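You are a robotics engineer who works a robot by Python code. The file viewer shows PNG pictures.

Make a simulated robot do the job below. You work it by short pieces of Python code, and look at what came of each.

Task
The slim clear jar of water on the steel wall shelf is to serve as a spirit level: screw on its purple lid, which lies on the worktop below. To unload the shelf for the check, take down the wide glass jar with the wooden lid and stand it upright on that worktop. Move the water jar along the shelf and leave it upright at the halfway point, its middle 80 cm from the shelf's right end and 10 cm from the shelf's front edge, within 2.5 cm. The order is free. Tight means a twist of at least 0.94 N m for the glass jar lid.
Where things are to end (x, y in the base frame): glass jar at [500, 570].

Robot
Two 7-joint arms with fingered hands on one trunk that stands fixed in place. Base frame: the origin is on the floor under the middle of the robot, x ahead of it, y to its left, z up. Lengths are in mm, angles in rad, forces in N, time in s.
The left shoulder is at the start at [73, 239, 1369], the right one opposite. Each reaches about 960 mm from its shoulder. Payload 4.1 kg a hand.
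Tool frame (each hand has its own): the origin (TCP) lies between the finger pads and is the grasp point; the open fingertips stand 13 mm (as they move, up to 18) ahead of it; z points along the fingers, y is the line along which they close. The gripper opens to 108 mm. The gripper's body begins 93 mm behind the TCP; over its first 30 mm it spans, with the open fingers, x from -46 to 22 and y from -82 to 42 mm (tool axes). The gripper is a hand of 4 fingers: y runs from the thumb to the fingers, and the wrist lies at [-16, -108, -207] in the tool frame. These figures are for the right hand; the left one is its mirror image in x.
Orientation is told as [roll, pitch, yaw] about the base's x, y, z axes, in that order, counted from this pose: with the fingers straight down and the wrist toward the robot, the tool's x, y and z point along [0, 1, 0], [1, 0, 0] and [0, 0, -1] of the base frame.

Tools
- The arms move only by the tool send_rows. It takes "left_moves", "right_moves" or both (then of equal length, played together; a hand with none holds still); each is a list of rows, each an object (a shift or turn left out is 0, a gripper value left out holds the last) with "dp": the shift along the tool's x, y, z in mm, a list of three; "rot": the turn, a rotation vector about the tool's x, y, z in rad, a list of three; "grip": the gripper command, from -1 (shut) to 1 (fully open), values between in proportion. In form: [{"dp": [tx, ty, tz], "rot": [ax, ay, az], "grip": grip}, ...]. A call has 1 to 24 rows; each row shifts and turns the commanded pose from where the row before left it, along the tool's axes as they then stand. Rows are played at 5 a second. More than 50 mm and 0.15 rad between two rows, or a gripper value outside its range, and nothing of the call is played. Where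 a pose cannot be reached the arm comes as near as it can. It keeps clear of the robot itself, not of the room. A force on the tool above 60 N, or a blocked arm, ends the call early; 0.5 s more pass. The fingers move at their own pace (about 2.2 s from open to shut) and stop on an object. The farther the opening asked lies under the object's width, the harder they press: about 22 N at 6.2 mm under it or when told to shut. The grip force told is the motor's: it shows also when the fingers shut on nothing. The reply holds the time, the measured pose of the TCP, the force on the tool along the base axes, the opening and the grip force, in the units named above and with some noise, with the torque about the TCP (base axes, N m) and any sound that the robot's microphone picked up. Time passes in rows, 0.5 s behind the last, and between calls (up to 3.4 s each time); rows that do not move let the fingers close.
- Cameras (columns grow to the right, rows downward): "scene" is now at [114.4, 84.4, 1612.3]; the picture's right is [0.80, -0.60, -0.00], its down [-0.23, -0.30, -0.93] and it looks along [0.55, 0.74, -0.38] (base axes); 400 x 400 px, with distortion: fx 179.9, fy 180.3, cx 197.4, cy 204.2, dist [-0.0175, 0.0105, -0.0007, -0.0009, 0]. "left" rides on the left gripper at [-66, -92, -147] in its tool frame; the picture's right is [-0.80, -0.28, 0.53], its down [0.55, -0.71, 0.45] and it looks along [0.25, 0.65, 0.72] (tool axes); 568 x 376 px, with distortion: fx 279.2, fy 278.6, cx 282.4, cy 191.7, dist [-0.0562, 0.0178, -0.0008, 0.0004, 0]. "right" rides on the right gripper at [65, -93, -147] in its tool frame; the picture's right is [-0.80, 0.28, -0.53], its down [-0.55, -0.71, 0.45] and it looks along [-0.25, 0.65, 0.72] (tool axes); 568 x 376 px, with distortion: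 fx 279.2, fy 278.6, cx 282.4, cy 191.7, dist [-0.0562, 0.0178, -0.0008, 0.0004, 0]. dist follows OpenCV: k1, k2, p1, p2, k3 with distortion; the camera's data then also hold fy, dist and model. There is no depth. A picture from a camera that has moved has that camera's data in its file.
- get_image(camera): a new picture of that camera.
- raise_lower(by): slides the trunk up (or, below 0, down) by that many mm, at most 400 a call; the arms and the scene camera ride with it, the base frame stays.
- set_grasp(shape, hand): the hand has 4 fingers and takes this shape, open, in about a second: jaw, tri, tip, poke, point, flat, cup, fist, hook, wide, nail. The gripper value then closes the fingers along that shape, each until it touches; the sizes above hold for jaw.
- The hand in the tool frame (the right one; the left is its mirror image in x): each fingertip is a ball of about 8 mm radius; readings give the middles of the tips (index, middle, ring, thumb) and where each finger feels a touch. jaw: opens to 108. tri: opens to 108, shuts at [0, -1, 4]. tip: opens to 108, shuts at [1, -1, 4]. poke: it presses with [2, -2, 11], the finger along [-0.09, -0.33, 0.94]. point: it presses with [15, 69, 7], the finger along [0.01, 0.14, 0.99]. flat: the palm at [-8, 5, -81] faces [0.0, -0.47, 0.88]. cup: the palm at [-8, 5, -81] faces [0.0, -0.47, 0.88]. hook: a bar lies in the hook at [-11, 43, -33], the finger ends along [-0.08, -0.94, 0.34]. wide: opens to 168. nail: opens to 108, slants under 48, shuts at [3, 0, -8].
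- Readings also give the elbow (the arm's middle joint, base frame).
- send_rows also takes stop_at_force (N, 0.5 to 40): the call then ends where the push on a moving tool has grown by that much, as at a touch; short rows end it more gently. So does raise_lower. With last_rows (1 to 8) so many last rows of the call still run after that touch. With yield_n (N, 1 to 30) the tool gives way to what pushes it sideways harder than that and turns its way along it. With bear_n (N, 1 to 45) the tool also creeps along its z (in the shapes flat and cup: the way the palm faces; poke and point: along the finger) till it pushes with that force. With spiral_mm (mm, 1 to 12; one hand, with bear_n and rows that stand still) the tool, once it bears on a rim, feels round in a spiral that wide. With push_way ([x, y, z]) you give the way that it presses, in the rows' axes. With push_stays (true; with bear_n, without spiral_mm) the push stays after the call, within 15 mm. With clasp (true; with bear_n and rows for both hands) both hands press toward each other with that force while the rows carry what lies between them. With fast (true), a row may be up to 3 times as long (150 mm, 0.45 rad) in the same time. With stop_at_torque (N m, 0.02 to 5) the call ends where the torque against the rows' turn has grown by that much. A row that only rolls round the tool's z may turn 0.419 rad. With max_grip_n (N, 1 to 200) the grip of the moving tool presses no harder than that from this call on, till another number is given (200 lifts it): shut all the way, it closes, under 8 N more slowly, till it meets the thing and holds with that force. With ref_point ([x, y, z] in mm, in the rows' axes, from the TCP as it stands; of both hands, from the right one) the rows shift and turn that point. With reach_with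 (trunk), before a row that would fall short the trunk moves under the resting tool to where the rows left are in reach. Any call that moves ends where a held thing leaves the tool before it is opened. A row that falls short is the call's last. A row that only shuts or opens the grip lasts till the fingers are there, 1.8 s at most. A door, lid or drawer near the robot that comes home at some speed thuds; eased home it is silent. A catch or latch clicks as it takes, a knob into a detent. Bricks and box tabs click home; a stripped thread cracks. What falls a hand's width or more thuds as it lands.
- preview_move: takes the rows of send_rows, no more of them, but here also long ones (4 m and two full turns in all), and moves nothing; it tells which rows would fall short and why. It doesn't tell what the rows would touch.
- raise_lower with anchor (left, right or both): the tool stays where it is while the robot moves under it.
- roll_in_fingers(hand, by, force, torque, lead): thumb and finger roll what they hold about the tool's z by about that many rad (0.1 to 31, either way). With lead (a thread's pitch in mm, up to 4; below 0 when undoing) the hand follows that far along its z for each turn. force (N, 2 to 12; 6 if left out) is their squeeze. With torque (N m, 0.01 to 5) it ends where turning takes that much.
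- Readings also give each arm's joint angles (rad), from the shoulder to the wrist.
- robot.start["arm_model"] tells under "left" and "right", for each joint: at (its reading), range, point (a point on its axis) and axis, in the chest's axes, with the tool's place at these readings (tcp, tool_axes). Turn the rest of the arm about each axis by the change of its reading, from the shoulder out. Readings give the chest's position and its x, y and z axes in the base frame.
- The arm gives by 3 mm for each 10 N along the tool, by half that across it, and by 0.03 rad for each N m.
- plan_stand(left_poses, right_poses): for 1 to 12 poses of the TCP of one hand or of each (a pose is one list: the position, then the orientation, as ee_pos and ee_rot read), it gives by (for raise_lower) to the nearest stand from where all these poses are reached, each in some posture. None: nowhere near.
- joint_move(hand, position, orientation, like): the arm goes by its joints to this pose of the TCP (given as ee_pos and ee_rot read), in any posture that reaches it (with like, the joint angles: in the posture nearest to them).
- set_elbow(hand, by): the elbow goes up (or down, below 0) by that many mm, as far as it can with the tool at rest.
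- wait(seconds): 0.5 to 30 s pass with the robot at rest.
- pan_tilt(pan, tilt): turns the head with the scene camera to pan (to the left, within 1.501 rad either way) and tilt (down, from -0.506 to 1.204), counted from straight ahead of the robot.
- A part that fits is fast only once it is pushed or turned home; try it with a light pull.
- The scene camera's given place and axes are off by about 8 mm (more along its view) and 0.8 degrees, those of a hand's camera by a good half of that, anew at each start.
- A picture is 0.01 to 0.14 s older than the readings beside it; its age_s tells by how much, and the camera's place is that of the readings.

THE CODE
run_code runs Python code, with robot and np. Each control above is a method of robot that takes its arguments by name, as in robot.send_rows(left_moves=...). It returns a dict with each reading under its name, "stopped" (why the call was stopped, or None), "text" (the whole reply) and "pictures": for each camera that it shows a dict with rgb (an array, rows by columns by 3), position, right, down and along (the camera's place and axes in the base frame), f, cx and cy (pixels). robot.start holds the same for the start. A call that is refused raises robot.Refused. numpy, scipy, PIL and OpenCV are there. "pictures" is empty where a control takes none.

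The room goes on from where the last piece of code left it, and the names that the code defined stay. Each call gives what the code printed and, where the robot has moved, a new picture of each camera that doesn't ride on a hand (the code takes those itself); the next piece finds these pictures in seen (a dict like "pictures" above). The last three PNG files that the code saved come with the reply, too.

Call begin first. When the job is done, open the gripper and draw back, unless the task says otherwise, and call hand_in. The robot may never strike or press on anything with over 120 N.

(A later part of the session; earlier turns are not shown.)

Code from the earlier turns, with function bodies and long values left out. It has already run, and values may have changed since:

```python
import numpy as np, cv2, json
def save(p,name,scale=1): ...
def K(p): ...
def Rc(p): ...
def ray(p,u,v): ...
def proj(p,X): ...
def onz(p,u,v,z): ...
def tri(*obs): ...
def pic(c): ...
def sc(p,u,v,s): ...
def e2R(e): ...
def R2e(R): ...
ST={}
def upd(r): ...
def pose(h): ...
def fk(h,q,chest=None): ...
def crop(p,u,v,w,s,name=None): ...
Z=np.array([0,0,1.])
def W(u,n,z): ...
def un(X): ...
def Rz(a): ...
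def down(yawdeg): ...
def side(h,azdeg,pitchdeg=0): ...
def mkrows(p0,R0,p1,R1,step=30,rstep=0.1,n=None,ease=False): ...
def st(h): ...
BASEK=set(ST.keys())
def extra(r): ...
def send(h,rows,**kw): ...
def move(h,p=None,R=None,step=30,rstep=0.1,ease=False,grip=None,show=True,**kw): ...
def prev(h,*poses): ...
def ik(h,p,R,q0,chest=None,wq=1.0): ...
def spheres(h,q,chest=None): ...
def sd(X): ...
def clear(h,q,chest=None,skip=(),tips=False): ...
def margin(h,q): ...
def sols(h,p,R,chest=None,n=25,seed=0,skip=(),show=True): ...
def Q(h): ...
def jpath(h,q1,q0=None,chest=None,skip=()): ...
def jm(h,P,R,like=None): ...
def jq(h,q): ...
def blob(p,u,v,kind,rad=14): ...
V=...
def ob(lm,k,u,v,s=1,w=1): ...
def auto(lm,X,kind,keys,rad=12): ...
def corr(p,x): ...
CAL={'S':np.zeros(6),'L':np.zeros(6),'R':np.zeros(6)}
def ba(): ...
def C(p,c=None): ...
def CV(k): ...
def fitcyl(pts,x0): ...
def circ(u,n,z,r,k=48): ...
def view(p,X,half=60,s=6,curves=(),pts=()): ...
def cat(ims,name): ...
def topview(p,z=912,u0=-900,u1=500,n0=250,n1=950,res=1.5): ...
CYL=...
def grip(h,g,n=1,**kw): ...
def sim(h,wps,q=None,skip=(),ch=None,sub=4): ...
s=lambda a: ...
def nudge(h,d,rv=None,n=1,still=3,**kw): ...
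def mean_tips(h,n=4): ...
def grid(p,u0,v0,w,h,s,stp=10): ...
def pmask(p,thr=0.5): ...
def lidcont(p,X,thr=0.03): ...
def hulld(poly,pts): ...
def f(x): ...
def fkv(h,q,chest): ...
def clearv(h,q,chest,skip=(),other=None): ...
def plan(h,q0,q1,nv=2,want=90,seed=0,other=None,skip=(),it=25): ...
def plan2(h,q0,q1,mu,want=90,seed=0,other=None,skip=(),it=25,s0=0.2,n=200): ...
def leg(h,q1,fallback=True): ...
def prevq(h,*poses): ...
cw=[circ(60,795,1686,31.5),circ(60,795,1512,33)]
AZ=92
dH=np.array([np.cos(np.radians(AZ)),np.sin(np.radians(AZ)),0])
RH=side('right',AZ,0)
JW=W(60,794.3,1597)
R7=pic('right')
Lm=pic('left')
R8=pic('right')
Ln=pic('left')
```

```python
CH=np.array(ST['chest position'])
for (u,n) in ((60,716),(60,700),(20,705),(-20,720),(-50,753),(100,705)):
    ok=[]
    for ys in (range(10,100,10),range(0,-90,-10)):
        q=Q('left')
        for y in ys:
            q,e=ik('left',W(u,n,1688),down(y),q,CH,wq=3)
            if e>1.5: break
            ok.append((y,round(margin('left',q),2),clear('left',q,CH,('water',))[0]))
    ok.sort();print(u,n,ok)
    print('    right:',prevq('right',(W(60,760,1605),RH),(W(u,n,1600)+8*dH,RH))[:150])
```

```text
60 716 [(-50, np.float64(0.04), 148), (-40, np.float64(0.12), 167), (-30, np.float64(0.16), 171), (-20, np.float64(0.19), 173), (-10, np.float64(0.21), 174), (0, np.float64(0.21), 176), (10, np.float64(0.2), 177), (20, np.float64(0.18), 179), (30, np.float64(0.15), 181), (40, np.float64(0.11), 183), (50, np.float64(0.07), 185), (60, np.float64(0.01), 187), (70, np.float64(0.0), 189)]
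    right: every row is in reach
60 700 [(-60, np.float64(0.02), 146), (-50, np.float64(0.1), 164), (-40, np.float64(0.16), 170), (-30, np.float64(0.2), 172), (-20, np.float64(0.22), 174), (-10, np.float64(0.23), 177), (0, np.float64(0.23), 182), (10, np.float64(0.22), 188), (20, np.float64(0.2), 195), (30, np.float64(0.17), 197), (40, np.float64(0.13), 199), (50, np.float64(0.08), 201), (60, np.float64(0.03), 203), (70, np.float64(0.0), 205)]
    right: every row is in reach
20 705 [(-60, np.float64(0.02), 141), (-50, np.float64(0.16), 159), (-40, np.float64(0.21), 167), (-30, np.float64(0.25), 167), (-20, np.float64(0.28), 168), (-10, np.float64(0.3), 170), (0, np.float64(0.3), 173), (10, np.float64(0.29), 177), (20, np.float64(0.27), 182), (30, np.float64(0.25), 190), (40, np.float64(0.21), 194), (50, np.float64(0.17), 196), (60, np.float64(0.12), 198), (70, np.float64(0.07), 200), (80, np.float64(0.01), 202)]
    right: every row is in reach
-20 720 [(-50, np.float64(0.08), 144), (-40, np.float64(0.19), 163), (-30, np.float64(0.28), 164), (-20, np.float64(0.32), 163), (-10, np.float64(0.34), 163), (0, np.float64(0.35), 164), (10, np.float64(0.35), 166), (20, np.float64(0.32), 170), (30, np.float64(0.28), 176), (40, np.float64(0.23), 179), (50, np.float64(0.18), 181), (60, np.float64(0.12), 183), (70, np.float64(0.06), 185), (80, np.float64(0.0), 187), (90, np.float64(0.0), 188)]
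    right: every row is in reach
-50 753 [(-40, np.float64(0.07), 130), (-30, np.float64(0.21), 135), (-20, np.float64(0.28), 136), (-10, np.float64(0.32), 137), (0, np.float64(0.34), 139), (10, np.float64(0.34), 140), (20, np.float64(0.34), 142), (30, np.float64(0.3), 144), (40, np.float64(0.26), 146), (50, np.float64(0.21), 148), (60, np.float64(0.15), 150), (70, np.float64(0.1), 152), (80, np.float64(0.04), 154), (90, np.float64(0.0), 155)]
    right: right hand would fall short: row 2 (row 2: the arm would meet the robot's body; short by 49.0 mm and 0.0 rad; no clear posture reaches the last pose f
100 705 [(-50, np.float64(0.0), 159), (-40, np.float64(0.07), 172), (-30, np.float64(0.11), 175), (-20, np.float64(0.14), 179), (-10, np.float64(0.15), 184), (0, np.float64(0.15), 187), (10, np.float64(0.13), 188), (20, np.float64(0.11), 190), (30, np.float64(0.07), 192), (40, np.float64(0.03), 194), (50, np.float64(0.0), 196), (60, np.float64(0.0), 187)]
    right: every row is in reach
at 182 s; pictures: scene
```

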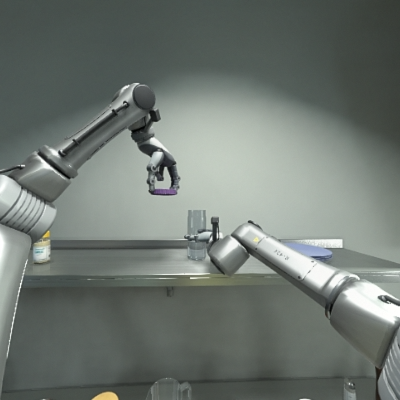

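```python
p,R=pose('right')
r=nudge('right',[0,0,7],n=4);st('right')
move('right',W(60,750,1604),RH,step=8,ease=True)
move('right',W(15,705,1604)+9*dH,RH,step=8,ease=True)
upd(robot.wait(seconds=1));st('right');print(clear('right',Q('right'),None,('water',)))
r=move('right',W(15,705,1588)+9*dH,RH,step=1,stop_at_force=3)
r=upd(robot.wait(seconds=0.6));extra(r);st('right')
```

```text
>> left_mean force: [0.02, 0.06, -0.14]
  >> left_touch: [[-8.3, 37.6, 4.0], [8.7, 38.1, 4.1], -, [2.8, -35.7, 2.5]]
  >> right_mean force: [0.0, -0.25, -4.03]
  >> right_touch: [[8.3, 28.7, 3.1], [-9.8, 29.9, 1.6], [-27.1, 30.8, -2.1], [-3.7, -30.5, -0.1]]
  >> right joints allow a turn about the tool's z of: [0.0, -0.349]
right t 184.2 unz [  54.4  796.8 1604.2] rot [1.577, 0.003, 0.03] F [0.6, -1.1, -5.0] T [0.06, -0.01, -0.02] w 52.3 gf 22.3 q [1.972, -0.168, -0.881, 0.586, -2.316, 0.358, -0.935] elb [ 274.6  272.7 1537.4] chest z 1422.1
  >> left_touch: [[-9.2, 36.9, 4.1], [8.2, 37.7, 3.7], -, [3.7, -36.6, 2.7]]
  >> right_touch: [[8.4, 29.2, 3.5], [-9.9, 30.7, 1.6], [-27.2, 30.5, -2.1], [-3.2, -30.8, 0.6]]
  >> right joints allow a turn about the tool's z of: [0.873, -0.175]
right t 187.2 unz [  59.6  751.7 1603.7] rot [1.572, -0.004, 0.036] F [-0.6, 0.7, -3.5] T [0.07, 0.01, -0.02] w 51.8 gf 21.6 q [1.979, 0.017, -1.051, 0.979, -2.522, 0.511, -0.494] elb [ 332.8  250.7 1564.5] chest z 1423.8
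  >> left_touch: [[-9.0, 36.8, 4.1], [7.3, 38.3, 4.2], -, [3.3, -35.1, 3.4]]
  >> right_touch: [[8.8, 28.9, 3.2], [-10.3, 31.0, 1.5], [-27.0, 30.5, -2.2], [-3.3, -31.4, 0.0]]
  >> right joints allow a turn about the tool's z of: [1.047, -0.175]
right t 190.2 unz [   9.3  710.3 1604.2] rot [1.566, 0.003, 0.035] F [-0.1, -0.2, -3.7] T [0.03, 0.0, -0.02] w 51.4 gf 22.0 q [1.984, 0.012, -0.998, 1.173, -2.63, 0.71, -0.382] elb [ 329.3  253.1 1566.1] chest z 1423.8
right t 191.2 unz [   9.3  710.4 1604.2] rot [1.564, 0.005, 0.035] F [-0.9, 0.1, -4.3] T [0.03, 0.02, 0.03] w 51.4 gf 22.2 q [1.984, 0.012, -0.998, 1.173, -2.63, 0.71, -0.382] elb [ 329.3  253.1 1566.1] chest z 1423.8
(44, 'hand', 'shelf')
  >> left_touch: [[-8.9, 37.4, 4.2], [9.3, 37.7, 3.3], -, [2.5, -36.3, 3.3]]
  >> right_touch: [[10.2, 29.3, 2.6], [-9.5, 30.5, 2.2], [-27.0, 31.0, -2.6], [-3.3, -31.1, -0.3]]
  >> right joints allow a turn about the tool's z of: [1.222, -0.175]
  >> stopped in row 10 (right hand): the force on the tool changed by as much as was asked; the commanded pose now lies on the row's line, as far along as the tool got
STOPPED stopped in row 10 (right hand): the force on the tool changed by as much as was asked; the commanded pose now lies on the row's line, as far along as the tool got
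right t 193.6 unz [   8.1  710.9 1596.7] rot [1.564, 0.005, 0.035] F [-0.3, -0.6, -2.9] T [0.04, 0.05, 0.0] w 51.2 gf 22.4 q [1.972, 0.007, -1.002, 1.183, -2.649, 0.716, -0.372] elb [ 331.6  256.2 1559.8] chest z 1422.7
  >> left_mean force: [0.3, -0.01, -0.02]
  >> left_touch: [[-9.2, 37.4, 3.7], [7.9, 37.8, 3.8], -, [3.6, -36.5, 3.2]]
  >> right_mean force: [-0.27, 0.39, -2.3]
  >> right_touch: [[9.4, 28.0, 3.4], [-9.7, 30.7, 2.4], [-27.2, 31.4, -1.2], [-3.4, -30.9, 0.8]]
right t 194.2 unz [  10.2  710.2 1596.7] rot [1.571, 0.001, 0.036] F [-0.3, 0.4, -0.7] T [0.02, 0.04, 0.01] w 51.2 gf 22.0 q [1.967, 0.007, -1.0, 1.19, -2.665, 0.717, -0.365] elb [ 332.1  252.9 1557.1] chest z 1422.7
at 194 s; pictures: scene
```

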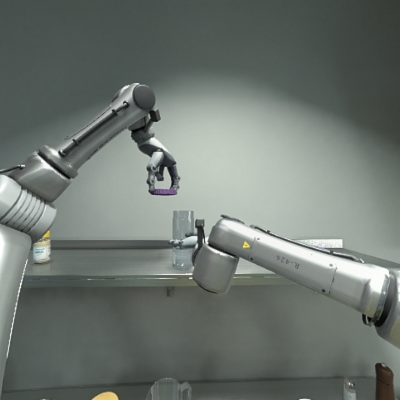

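```python
r=nudge('right',[0,0,-0.6]);
r=send('right',[{'grip':g} for g in (0.0,0.1,0.2,0.35,0.7,0.7)]);st('right')
r=upd(robot.set_elbow(hand='right',by=50));extra(r);st('right')
R9=pic('right');Lo=pic('left');S8=pic('scene');V.update(R9=R9,Lo=Lo,S8=S8)
cw=[circ(17,704,1686,31.5),circ(17,704,1512,33)]
cat([view(CV('Lo'),W(17,704,1660),80,5,cw),view(CV('R9'),W(17,704,1670),100,4,cw),view(CV('S8'),W(17,704,1640),30,8,cw)],'a.png')
```

```text
>> left_mean force: [-0.14, 0.12, -0.25]
  >> left_touch: [[-9.1, 37.9, 4.3], [8.5, 38.4, 3.4], -, [2.8, -36.3, 3.1]]
  >> right_mean force: [0.65, 0.21, -0.42]
  >> right_touch: [[8.6, 28.8, 2.8], [-10.0, 29.7, 1.5], [-26.8, 30.8, -1.8], [-2.8, -30.8, -0.3]]
  >> right joints allow a turn about the tool's z of: [1.222, -0.175]
  >> left_mean force: [-0.18, 0.05, -0.11]
  >> left_touch: [[-9.3, 37.1, 4.3], [7.4, 38.7, 3.0], -, [3.1, -36.1, 2.3]]
  >> right_mean force: [0.19, 0.06, -0.12]
  >> right joints allow a turn about the tool's z of: [1.222, -0.175]
right t 198.4 unz [   9.8  710.3 1596.3] rot [1.571, 0.001, 0.036] F [-0.2, -0.2, 0.5] T [0.01, 0.01, 0.01] w 95.1 gf 0.0 q [1.967, 0.005, -1.002, 1.187, -2.663, 0.716, -0.365] elb [ 331.   256.  1557.3] chest z 1422.7
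  >> left_touch: [[-9.1, 37.8, 3.2], [7.4, 37.7, 3.4], -, [3.8, -35.4, 3.0]]
right t 199.4 unz [   9.6  710.5 1596.8] rot [1.571, 0.001, 0.036] F [-0.1, -0.5, -0.1] T [-0.01, -0.01, -0.02] w 95.1 gf 0.1 q [2.108, 0.051, -1.189, 1.18, -2.625, 0.654, -0.138] elb [ 317.3  238.5 1605.7] chest z 1422.3
at 199 s; pictures: scene
```

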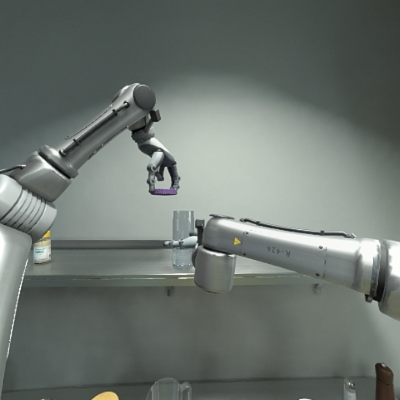

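View /workdir/runs/start0/a.png

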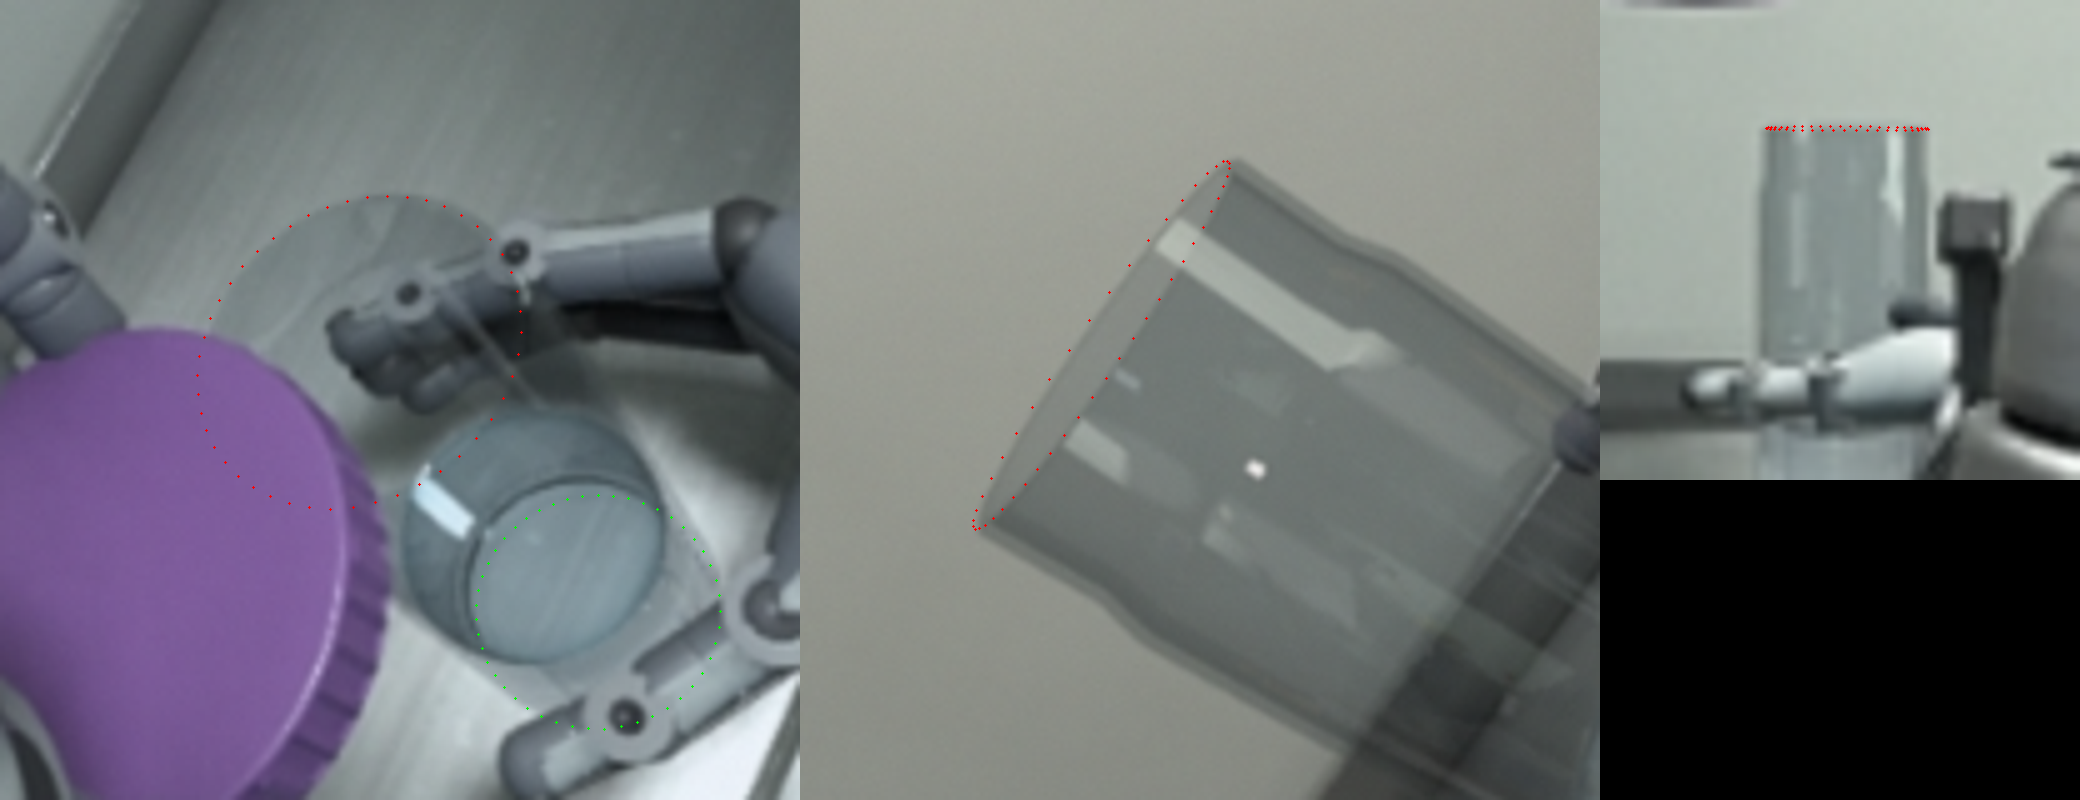

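```python
JC=W(17.4,703.8,0);CYL['water']=(17.4,703.8,1510,1687,34)
move('right',JC+1620*Z+0.5*dH,RH,step=6,ease=True)
upd(robot.wait(seconds=0.5));st('right')
d=JC+1620*Z+0.5*dH-pose('right')[0]
if np.linalg.norm(d)>1.0: nudge('right',d,still=2);st('right')
r=send('right',[{'grip':g} for g in (0.5,0.38,0.3,0.24,0.18,0.1,-1,-1,-1)]);st('right');print(ST['right_fingertips'])
q=sim('left',[(JC+1715*Z,down(50),1422),(JC+1690*Z,down(50),1422)],skip=('water',))
print(prevq('left',(JC+1715*Z,down(50)),(JC+1688*Z,down(50)),(JC+1688*Z,down(-30))))
```

```text
>> left_touch: [[-9.0, 37.6, 3.6], [8.3, 38.0, 4.5], -, [3.3, -36.3, 3.5]]
  >> right joints allow a turn about the tool's z of: [1.222, -0.175]
right t 201.3 unz [  16.4  703.7 1620.4] rot [1.569, 0.001, 0.036] F [0.1, 0.0, 0.1] T [0.01, 0.03, -0.03] w 95.1 gf 0.1 q [2.149, 0.089, -1.199, 1.175, -2.55, 0.634, -0.164] elb [ 320.   227.7 1624.1] chest z 1422.7
right t 201.8 unz [  16.7  703.7 1620.2] rot [1.571, 0.001, 0.036] F [0.0, -0.2, 0.2] T [0.02, -0.02, 0.02] w 95.1 gf 0.0 q [2.149, 0.089, -1.199, 1.175, -2.552, 0.634, -0.162] elb [ 324.1  229.9 1623.2] chest z 1422.7
  >> left_mean force: [-0.04, 0.01, -0.17]
  >> left_touch: [[-7.8, 37.1, 3.8], [8.6, 38.8, 4.3], -, [2.8, -36.2, 2.8]]
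  >> right_mean force: [0.06, 0.21, -0.15]
  >> right_touch: [[9.3, 32.6, 1.6], [-8.3, 33.1, 2.1], [-27.1, 33.2, -1.0], [-3.7, -31.1, 1.9]]
  >> right joints allow a turn about the tool's z of: [1.222, -0.175]
right t 205.7 unz [  16.5  703.6 1619.9] rot [1.569, 0.001, 0.036] F [1.4, 0.5, 1.0] T [-0.04, -0.01, -0.02] w 54.8 gf 22.0 q [2.149, 0.089, -1.199, 1.176, -2.55, 0.635, -0.162] elb [ 324.1  229.9 1623.2] chest z 1422.8
[[9.0, 35.6, 3.5], [-9.8, 37.1, 4.5], [-27.0, 38.9, 0.2], [-3.2, -35.5, 2.4]]
[  17.4  703.8 1715. ] 1422 [-0.35  2.44  0.99  1.36  1.74 -1.83  1.12] err 0.0 elb [-221.  448. 1714.] (197, 'hand', 'wall')
[  17.4  703.8 1690. ] 1422 [-0.35  2.39  0.98  1.46  1.73 -1.81  1.18] err 0.0 elb [-236.  455. 1703.] (197, 'hand', 'wall')
every row is in reach
at 206 s; pictures: scene
```

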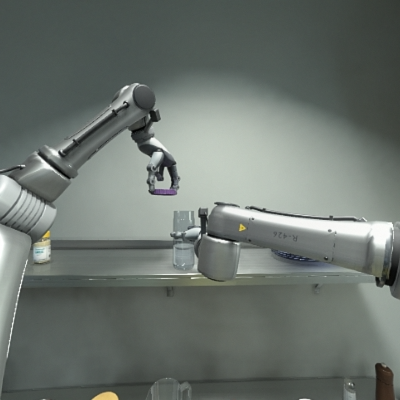

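```python
LC=np.array([1.8,1.2,0])
def lidpose(yaw,z,J=None):
    R=down(yaw);J=JC if J is None else J
    return J+z*Z-R@LC,R
move('left',*lidpose(45,1730),step=15,rstep=0.07,ease=True)
move('left',*lidpose(45,1712),step=6,ease=True)
upd(robot.wait(seconds=0.6));st('left');st('right')
def lidcurves():
    p,R=pose('left');a=np.linspace(0,2*np.pi,49)
    return [p+(np.c_[LC[0]+37*np.cos(a),LC[1]+37*np.sin(a),0*a+z])@R.T for z in (-0.5,14.8)]
def look3(name,zc=1690):
    Rr=corr(pic('right'),CAL['R']);Ll_=corr(pic('left'),CAL['L']);Ss=corr(pic('scene'),CAL['S'])
    j=un(JC);cw=lidcurves()+[circ(j[0],j[1],1685.5,31.5)]
    cat([view(Rr,JC+zc*Z,90,5,cw),view(Ss,JC+zc*Z,30,15,cw)],name+'1.png');view(Ll_,JC+zc*Z,90,5,cw).save(name+'2.png')
    return Rr,Ll_,Ss
v1=look3('h')
```

```text
>> left_touch: [[-8.8, 37.1, 3.9], [9.0, 38.2, 4.4], -, [2.8, -36.0, 3.7]]
  >> right_touch: [[9.2, 32.4, 2.0], [-10.0, 32.1, 1.9], [-28.7, 34.6, -0.8], [-4.1, -31.2, 2.4]]
  >> left joints allow a turn about the tool's z of: [1.571, -0.349]
left t 208.6 unz [  19.7  701.7 1730.8] rot [0.001, -0.001, 0.783] F [0.5, -0.4, 0.2] T [-0.01, -0.01, -0.01] w 67.0 gf 22.4 q [-0.33, 2.464, 0.984, 1.304, 1.772, -1.812, 1.011] elb [-217.9  438.8 1723.4] chest z 1422.8
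  >> left_touch: [[-9.4, 36.9, 3.2], [8.3, 37.5, 4.2], -, [2.9, -36.3, 2.9]]
  >> right_touch: [[9.0, 32.2, 2.4], [-9.5, 31.7, 2.2], [-27.5, 34.3, -0.6], [-4.4, -30.9, 1.9]]
  >> left joints allow a turn about the tool's z of: [1.745, -0.524]
left t 210.5 unz [  19.9  703.7 1711.2] rot [0.001, 0.002, 0.788] F [-0.5, 1.1, -0.5] T [-0.01, 0.04, 0.02] w 66.5 gf 21.9 q [-0.323, 2.424, 0.97, 1.388, 1.763, -1.796, 1.063] elb [-230.   441.7 1714.1] chest z 1422.8
left t 211.1 unz [  19.9  703.6 1711.3] rot [0.001, 0.002, 0.788] F [-0.2, 0.7, -0.7] T [0.02, 0.0, -0.01] w 66.5 gf 22.1 q [-0.323, 2.424, 0.97, 1.388, 1.763, -1.796, 1.063] elb [-230.   441.7 1714.1] chest z 1422.8
right t 211.1 unz [  16.2  703.5 1619.9] rot [1.571, 0.001, 0.036] F [0.8, 0.1, -0.4] T [-0.01, 0.05, -0.01] w 53.8 gf 22.1 q [2.149, 0.087, -1.199, 1.176, -2.552, 0.635, -0.162] elb [ 317.8  234.5 1621.6] chest z 1422.8
at 211 s; pictures: scene, h1.png, h2.png
```

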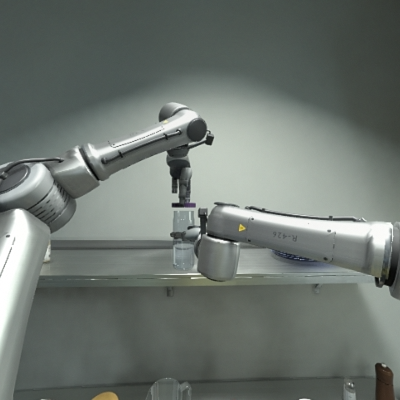

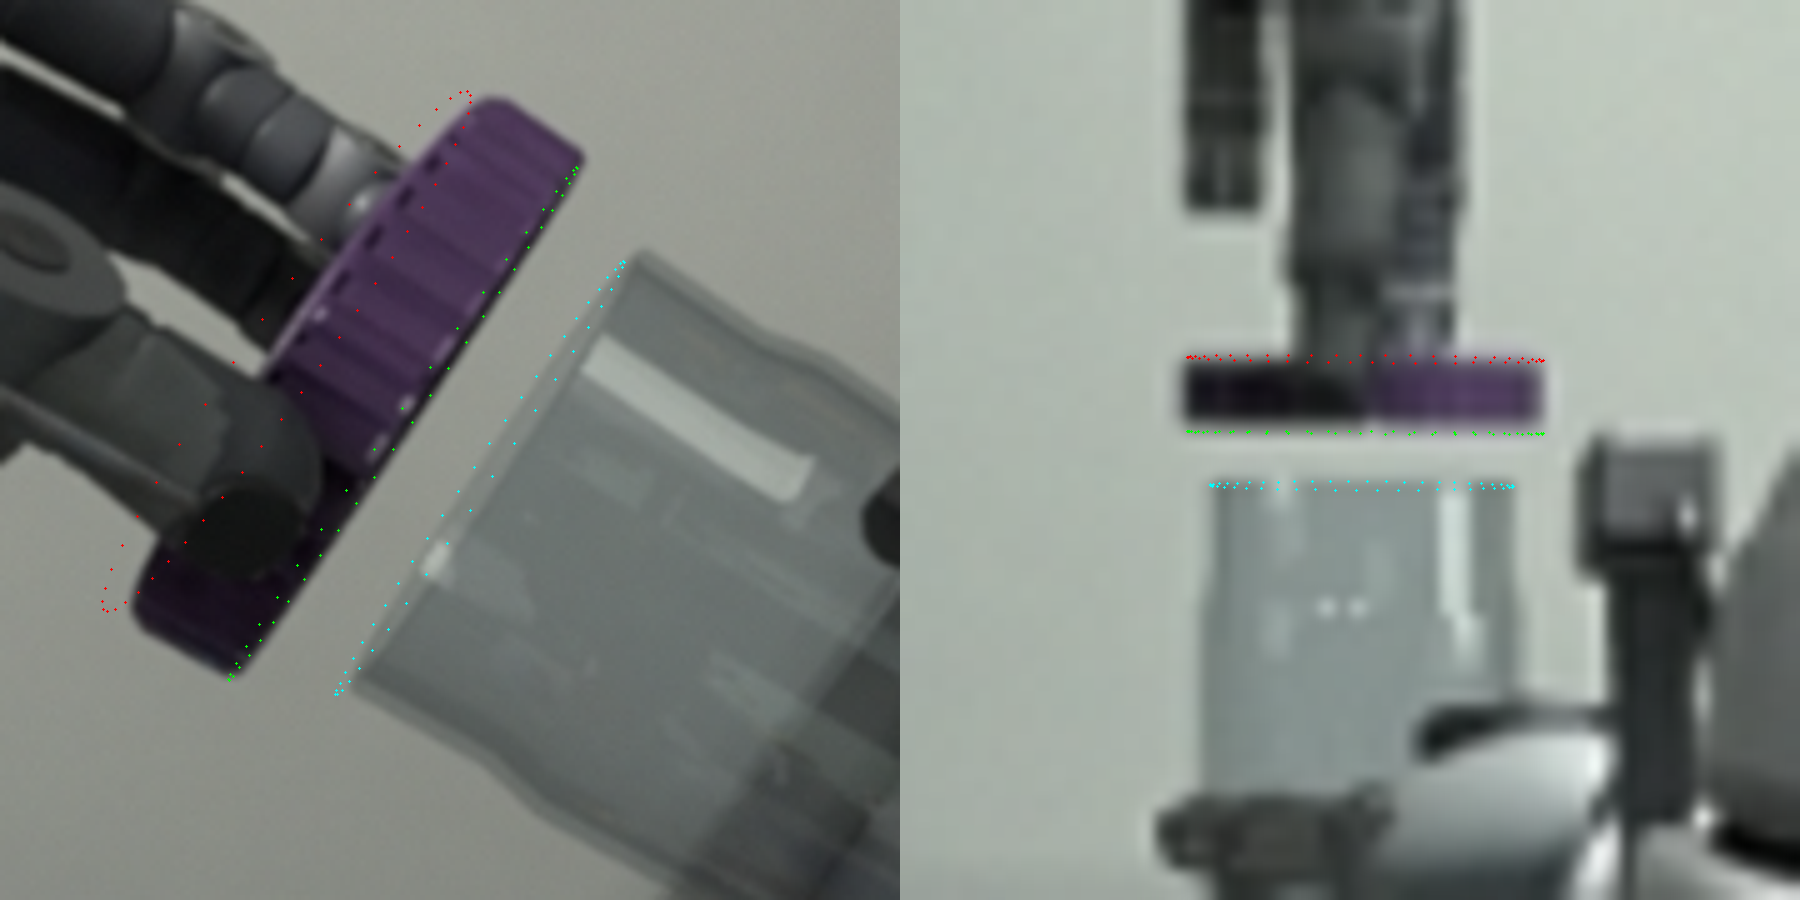

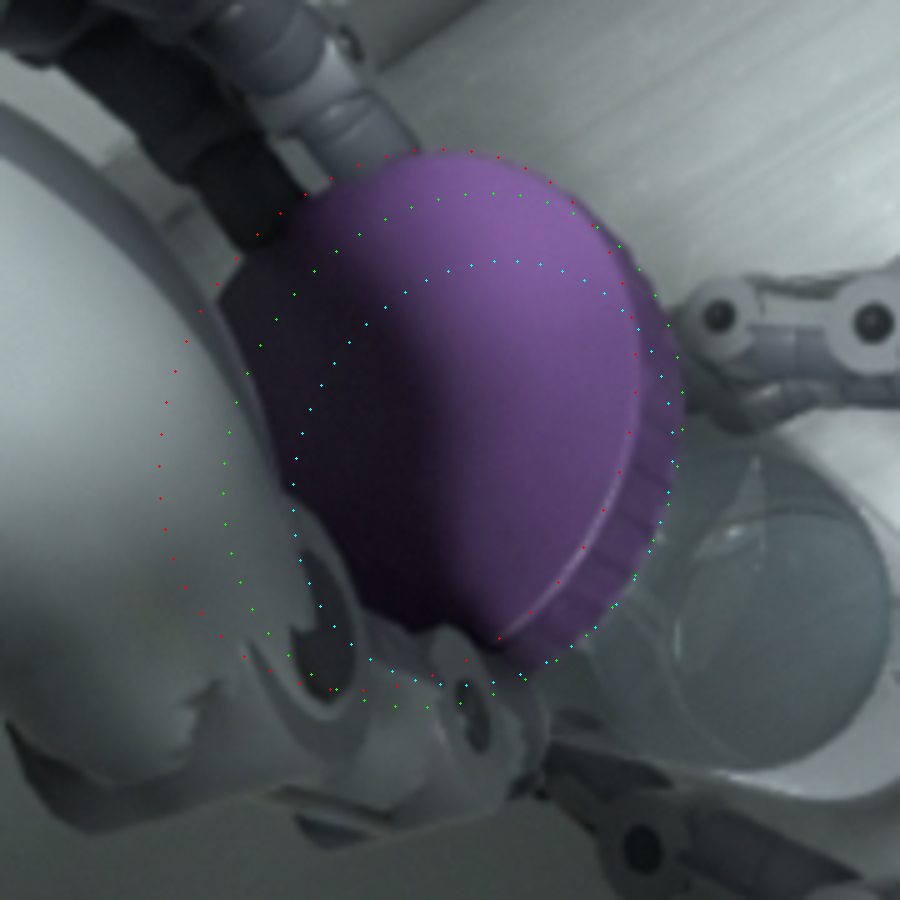

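```python
JC=W(17.4,703.6,0)
r=move('left',*lidpose(45,1684),step=1.2,stop_at_force=3.5)
r=upd(robot.wait(seconds=0.6));extra(r);st('left');st('right')
v2=look3('h')
```

```text
>> left_touch: [[-8.9, 36.7, 4.1], [8.2, 36.6, 2.8], -, [2.5, -36.1, 3.0]]
  >> right_touch: [[8.1, 32.5, 1.8], [-9.1, 31.8, 3.5], [-27.3, 33.6, -0.5], [-3.1, -31.1, 1.9]]
  >> left joints allow a turn about the tool's z of: [1.745, -0.524]
  >> stopped in row 18 (left hand): the force on the tool changed by as much as was asked; the commanded pose now lies on the row's line, as far along as the tool got
STOPPED stopped in row 18 (left hand): the force on the tool changed by as much as was asked; the commanded pose now lies on the row's line, as far along as the tool got
left t 215.1 unz [  20.3  700.4 1693.4] rot [0.001, 0.003, 0.788] F [-1.1, -1.7, 0.8] T [-0.04, 0.09, -0.01] w 66.2 gf 22.1 q [-0.312, 2.384, 0.958, 1.473, 1.758, -1.782, 1.112] elb [-240.9  450.9 1704.1] chest z 1422.9
  >> left_mean force: [-1.46, -1.35, 0.82]
  >> left_touch: [[-7.6, 36.5, 4.0], [7.7, 37.1, 3.0], -, [2.5, -35.6, 3.1]]
  >> right_mean force: [1.29, 0.85, 0.61]
  >> right_touch: [[7.4, 31.5, 2.7], [-8.6, 32.6, 2.6], [-27.4, 34.1, -1.2], [-3.9, -31.2, 1.6]]
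left t 215.7 unz [  20.4  700.5 1693.4] rot [0.001, 0.003, 0.788] F [-1.7, -1.7, 0.8] T [-0.07, 0.04, -0.02] w 66.2 gf 22.2 q [-0.312, 2.384, 0.96, 1.473, 1.758, -1.782, 1.112] elb [-240.9  450.9 1704.1] chest z 1422.9
right t 215.7 unz [  16.3  703.4 1620. ] rot [1.569, 0.001, 0.036] F [1.3, 1.0, 0.6] T [-0.04, 0.04, 0.02] w 53.6 gf 22.4 q [2.149, 0.087, -1.201, 1.173, -2.548, 0.634, -0.164] elb [ 321.5  229.5 1627. ] chest z 1422.9
at 216 s; pictures: scene, h1.png, h2.png
```

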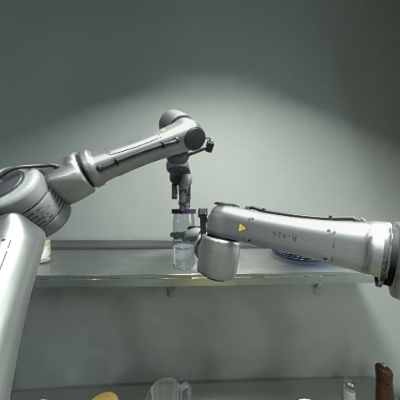

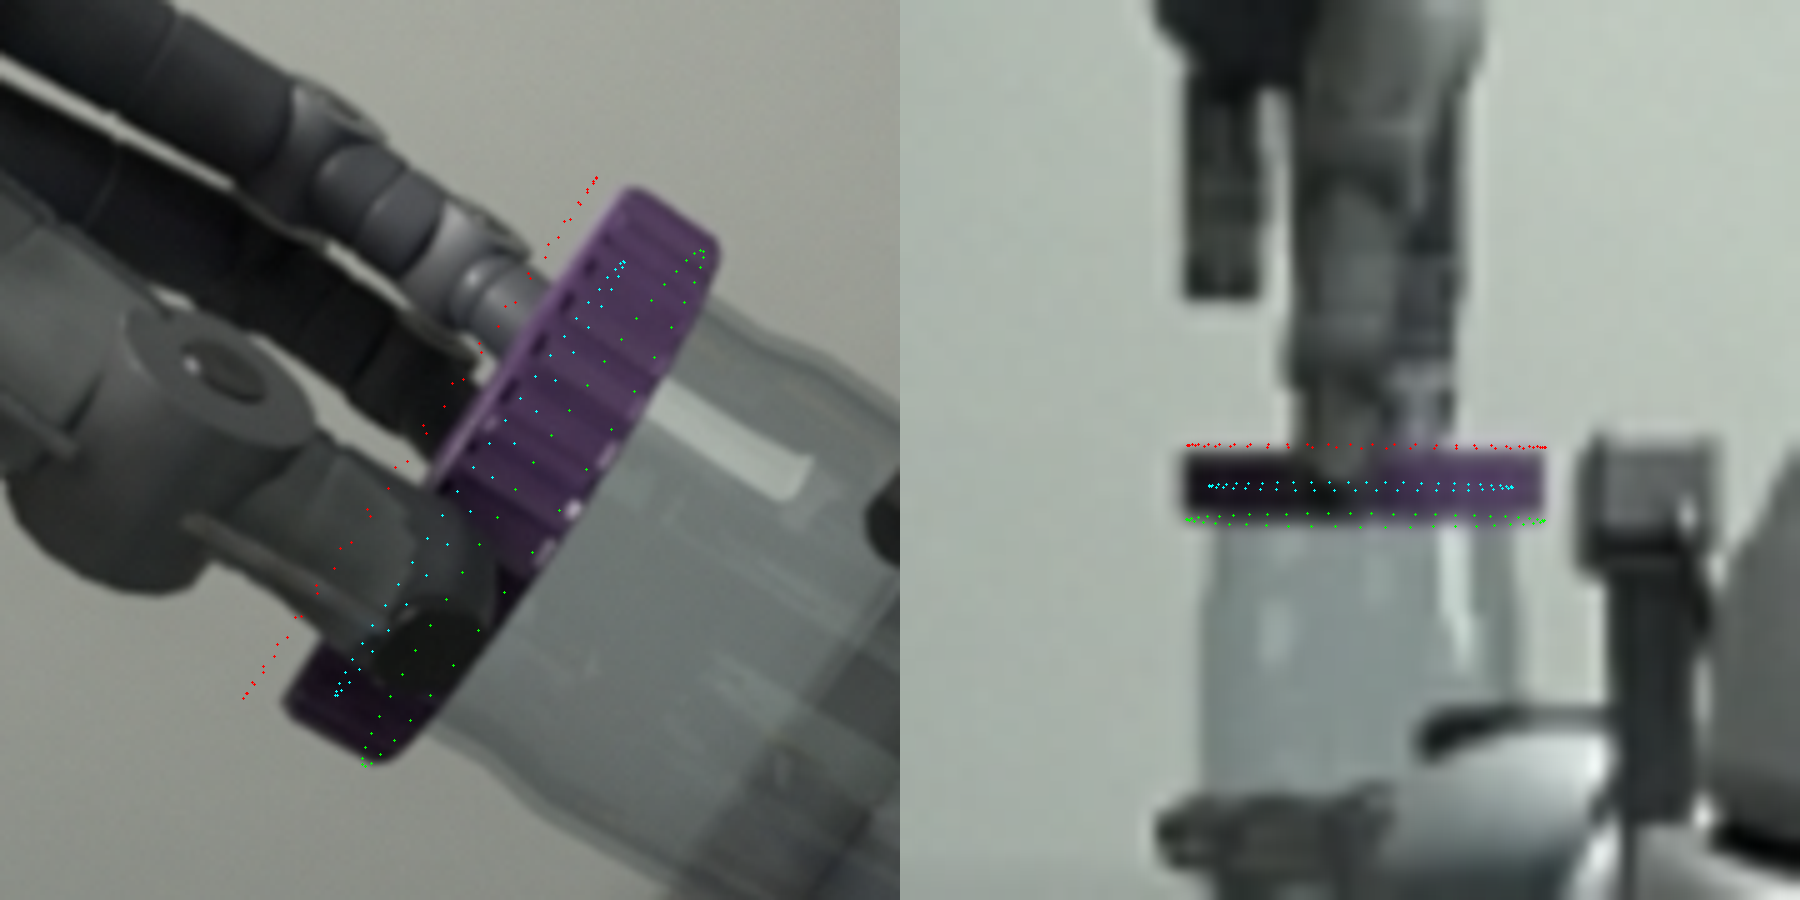

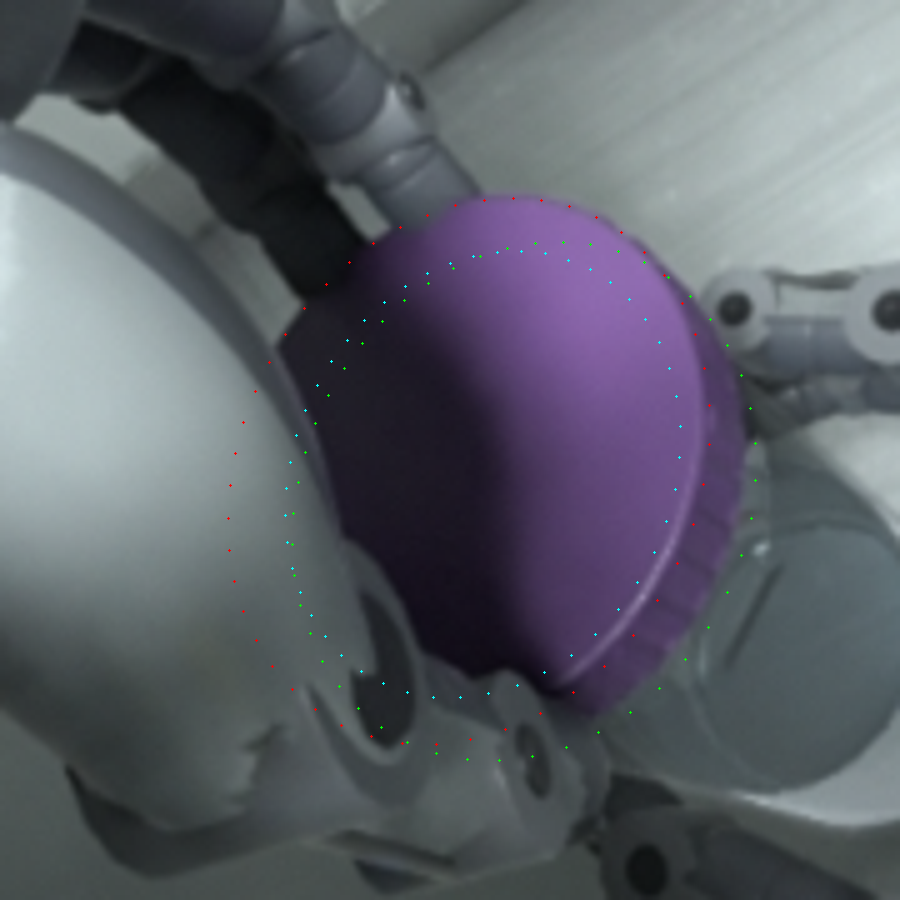

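```python
r=nudge('left',W(0.2,-1.0,0));st('left')
def yawL(): return np.degrees(ST['left_ee_rot'][2])
def turnrows(ang,stepa=0.08):
    n=int(np.ceil(abs(ang)/stepa));a=ang/n;dp=LC-Rz(a)@LC
    return [{'dp':dp.tolist(),'rot':[0,0,a]}]*n
TOT=0
def stroke(toyaw,tq,bear=4,stepa=0.08):
    global TOT
    y0=yawL();kw={'stop_at_torque':tq}
    if bear: kw['bear_n']=bear
    r=send('left',turnrows(np.radians(y0-toyaw),stepa),**kw);TOT+=y0-yawL()
    st('left');st('right');print('total turned',round(TOT,1));return r
r=stroke(10,0.4)
if not r['stopped']: r=stroke(-28,0.4)
v3=look3('h')
```

```text
>> left_mean force: [0.02, -0.68, 0.37]
  >> left_touch: [[-8.9, 38.8, 3.5], [8.6, 38.2, 3.8], -, [2.9, -36.0, 3.0]]
  >> right_mean force: [0.54, 0.57, 0.13]
  >> right_touch: [[8.5, 31.9, 2.0], [-8.3, 31.8, 2.5], [-27.4, 34.3, -1.9], [-5.0, -30.8, 1.5]]
  >> left joints allow a turn about the tool's z of: [1.745, -0.524]
left t 217.0 unz [  20.5  699.9 1693.2] rot [0.003, 0.002, 0.786] F [-0.3, -1.1, 0.3] T [0.0, 0.0, -0.05] w 64.1 gf 22.3 q [-0.311, 2.382, 0.96, 1.478, 1.758, -1.782, 1.114] elb [-240.9  450.9 1704.1] chest z 1422.8
  >> left_touch: [[-7.9, 37.9, 4.0], [8.8, 38.5, 3.0], -, [3.3, -36.5, 3.1]]
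  >> right_touch: [[8.6, 32.1, 1.0], [-8.6, 32.3, 2.5], [-26.7, 34.4, -1.1], [-4.0, -31.4, 1.9]]
  >> left joints allow a turn about the tool's z of: [1.222, -1.222]
left t 219.1 unz [  18.5  701.  1692.1] rot [0.003, -0.004, 0.172] F [-0.7, -0.7, 3.3] T [-0.05, 0.13, 0.1] w 64.1 gf 22.1 q [-0.325, 2.276, 1.056, 1.431, 1.916, -1.616, 0.536] elb [-272.1  459.1 1680.8] chest z 1423.6
right t 219.1 unz [  15.3  704.4 1620.8] rot [1.57, 0.0, 0.034] F [0.2, 0.6, 0.1] T [0.0, 0.02, -0.07] w 53.5 gf 21.7 q [2.149, 0.087, -1.199, 1.175, -2.55, 0.637, -0.162] elb [ 321.5  229.5 1627. ] chest z 1423.6
total turned 35.2
  >> left_touch: [[-8.9, 38.3, 3.6], [8.8, 38.1, 3.0], -, [2.9, -36.1, 3.7]]
  >> right_touch: [[8.8, 32.0, 1.9], [-9.9, 31.9, 2.6], [-26.8, 33.7, -0.2], [-3.9, -30.8, 1.8]]
  >> left joints allow a turn about the tool's z of: [0.524, -1.92]
left t 221.4 unz [  16.7  701.2 1690.5] rot [0.003, -0.004, -0.483] F [0.8, 0.1, 1.9] T [0.04, -0.01, 0.06] w 64.3 gf 21.6 q [-0.461, 2.302, 1.173, 1.148, 2.257, -1.649, -0.187] elb [-252.8  472.8 1678.6] chest z 1423.6
right t 221.4 unz [  15.6  704.4 1621. ] rot [1.572, 0.0, 0.034] F [-0.7, 0.5, 0.1] T [0.01, 0.03, -0.1] w 53.5 gf 21.6 q [2.149, 0.087, -1.199, 1.176, -2.552, 0.639, -0.162] elb [ 321.5  229.5 1627. ] chest z 1423.6
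total turned 72.7
at 221 s; pictures: scene, h1.png, h2.png
```

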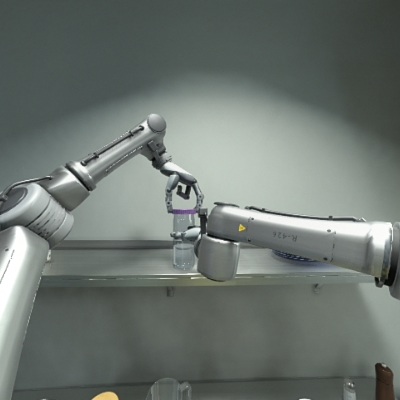

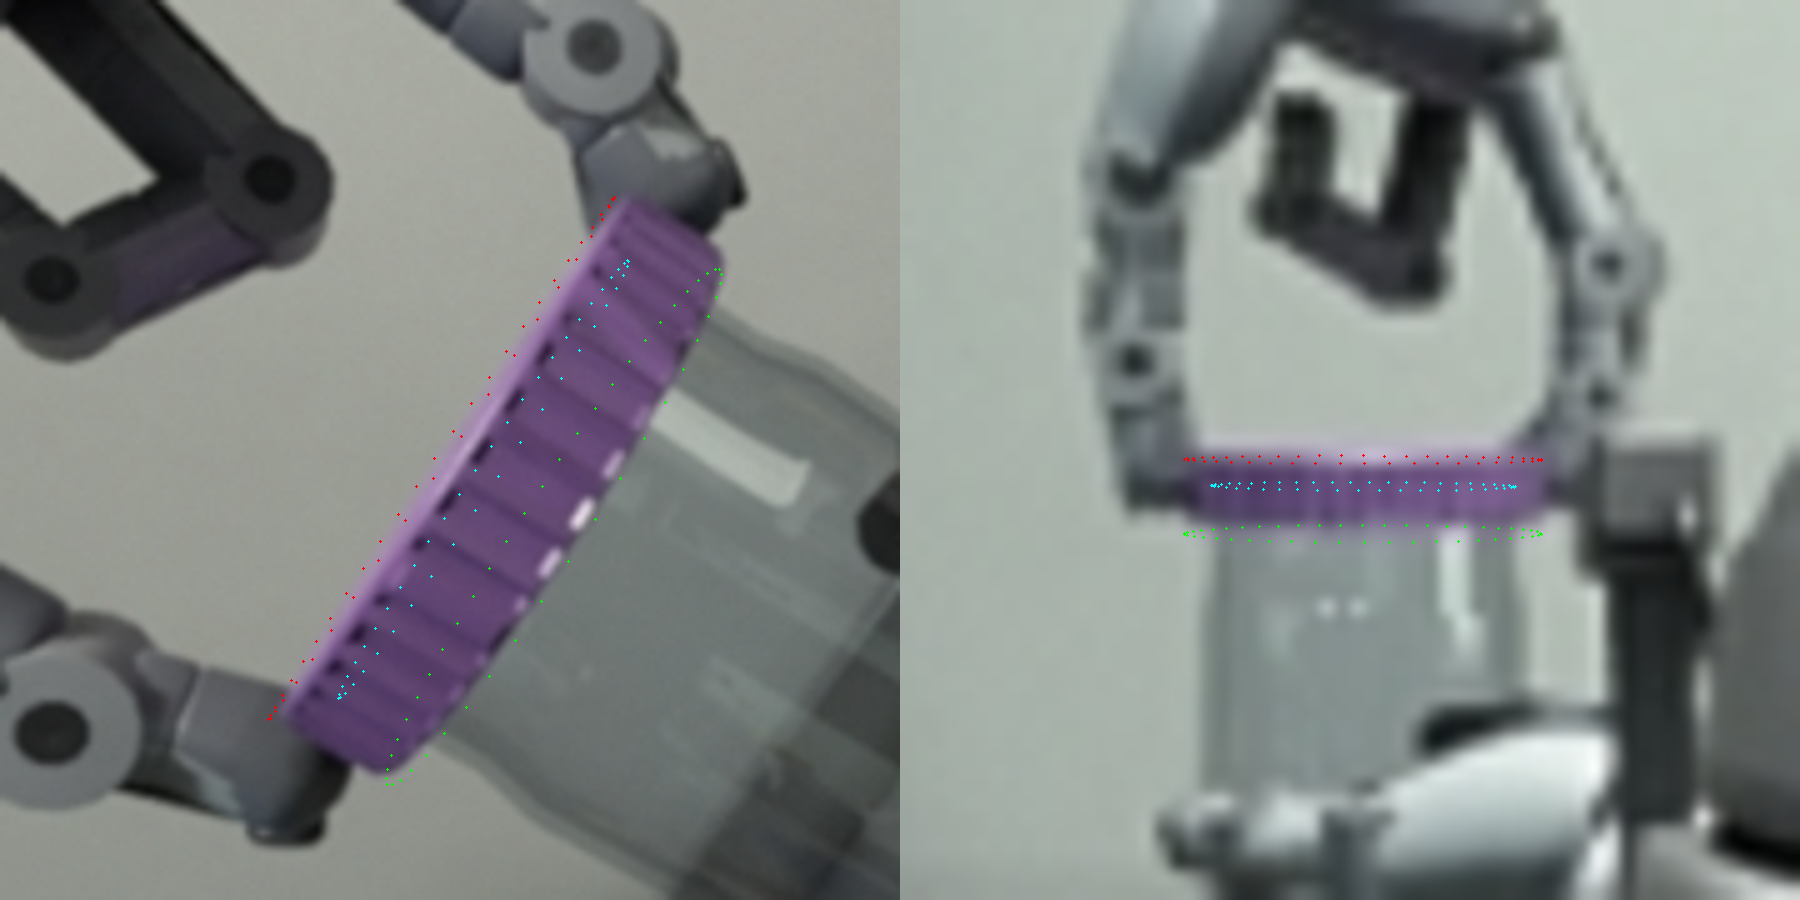

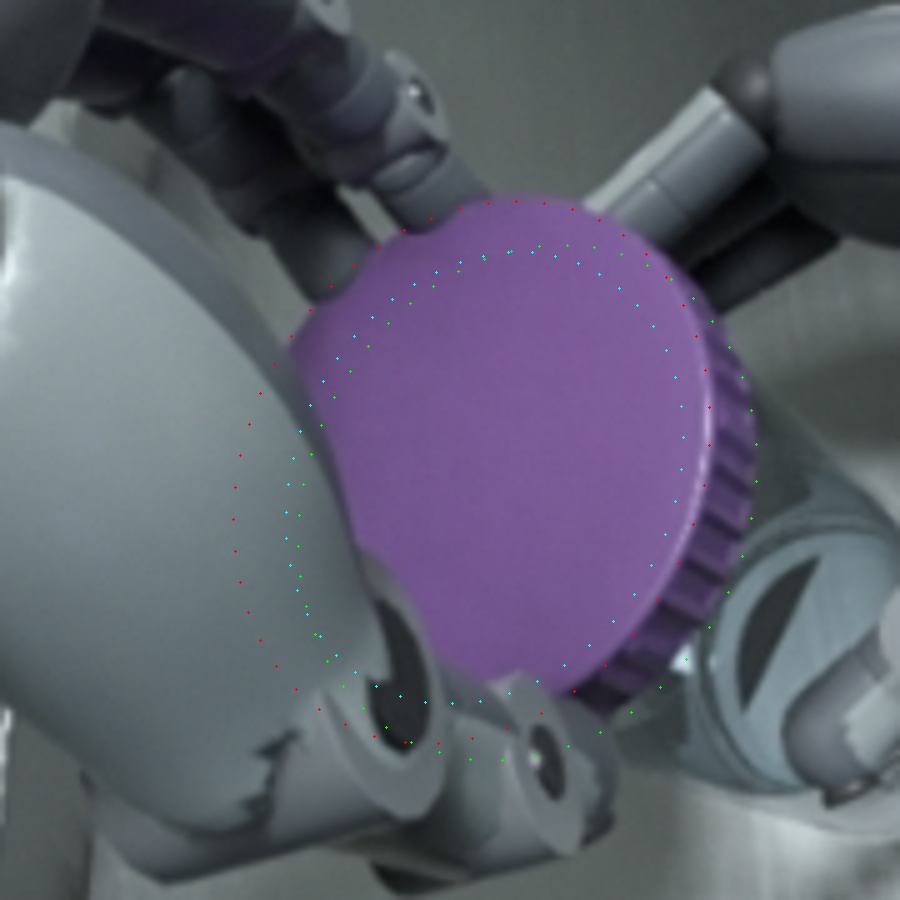

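```python
def regrip(yaw=46):
    p,R=pose('left');z=p[2]+0.4*max(0,ST['left_wrist_force'][2])
    send('left',[{'grip':0.5},{'grip':0.74}])
    P=W(20.2,700.6,z)
    if abs(yaw-46)>10: P=lidpose(yaw,z,W(17.7,702.8,0))[0]
    move('left',P,down(yaw),rstep=0.13,show=False);upd(robot.wait(seconds=0.5))
    d=P-pose('left')[0]
    if np.linalg.norm(d)>1.2: nudge('left',d,still=1)
    r=send('left',[{'grip':0.45},{'grip':0.3},{'grip':-1},{},{}]);st('left')
def extra(r):
    for l in r['text'].split('\n'):
        k=l.split(':')[0]
        if k not in BASEK and 'joints allow' not in k and (VERB or ('touch' not in k and 'mean force' not in k)): print('  >>',l)
VERB=False
regrip();print(ST['left_touch'])
r=stroke(-28,0.35)
if not r['stopped']:
    regrip();r=stroke(-28,0.35)
v3=look3('h')
```

```text
left t 229.5 unz [  20.2  699.5 1691.5] rot [0.004, 0.004, 0.798] F [-0.6, 1.2, 1.0] T [0.01, 0.02, 0.07] w 65.4 gf 22.1 q [-0.264, 2.403, 0.883, 1.484, 1.789, -1.758, 1.121] elb [-242.3  438.8 1713.4] chest z 1424.4
[[-9.6, 39.2, 4.0], [7.8, 38.7, 3.8], None, [3.7, -35.0, 3.2]]
left t 233.4 unz [  18.4  699.3 1689.1] rot [0.001, 0.001, -0.489] F [0.6, 1.7, 5.4] T [0.03, 0.03, 0.1] w 64.7 gf 21.9 q [-0.426, 2.306, 1.117, 1.155, 2.283, -1.639, -0.197] elb [-255.8  469.  1681.1] chest z 1424.4
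right t 233.4 unz [  15.9  704.2 1619.3] rot [1.572, -0.001, 0.037] F [-1.6, -3.1, 0.1] T [0.03, -0.04, -0.07] w 53.5 gf 22.0 q [2.147, 0.087, -1.197, 1.18, -2.557, 0.641, -0.159] elb [ 322.8  228.  1624.6] chest z 1424.4
total turned 146.4
left t 242.8 unz [  20.6  701.4 1691. ] rot [-0.001, 0.0, 0.799] F [1.6, 0.9, -0.1] T [0.01, 0.0, 0.05] w 66.4 gf 22.4 q [-0.227, 2.412, 0.824, 1.485, 1.808, -1.728, 1.115] elb [-243.2  437.8 1713.6] chest z 1424.3
left t 246.7 unz [  18.2  701.6 1690.3] rot [0.001, -0.004, -0.483] F [3.9, -0.3, 1.7] T [-0.04, -0.06, 0.06] w 67.1 gf 22.0 q [-0.405, 2.313, 1.075, 1.147, 2.299, -1.627, -0.206] elb [-256.8  465.1 1683.6] chest z 1424.2
right t 246.7 unz [  16.1  703.7 1619.7] rot [1.568, -0.001, 0.035] F [-2.1, 0.0, 1.0] T [0.02, -0.07, -0.07] w 53.3 gf 22.1 q [2.149, 0.087, -1.197, 1.176, -2.555, 0.639, -0.161] elb [ 316.9  232.5 1624.5] chest z 1424.2
total turned 219.9
at 247 s; pictures: scene, h1.png, h2.png
```

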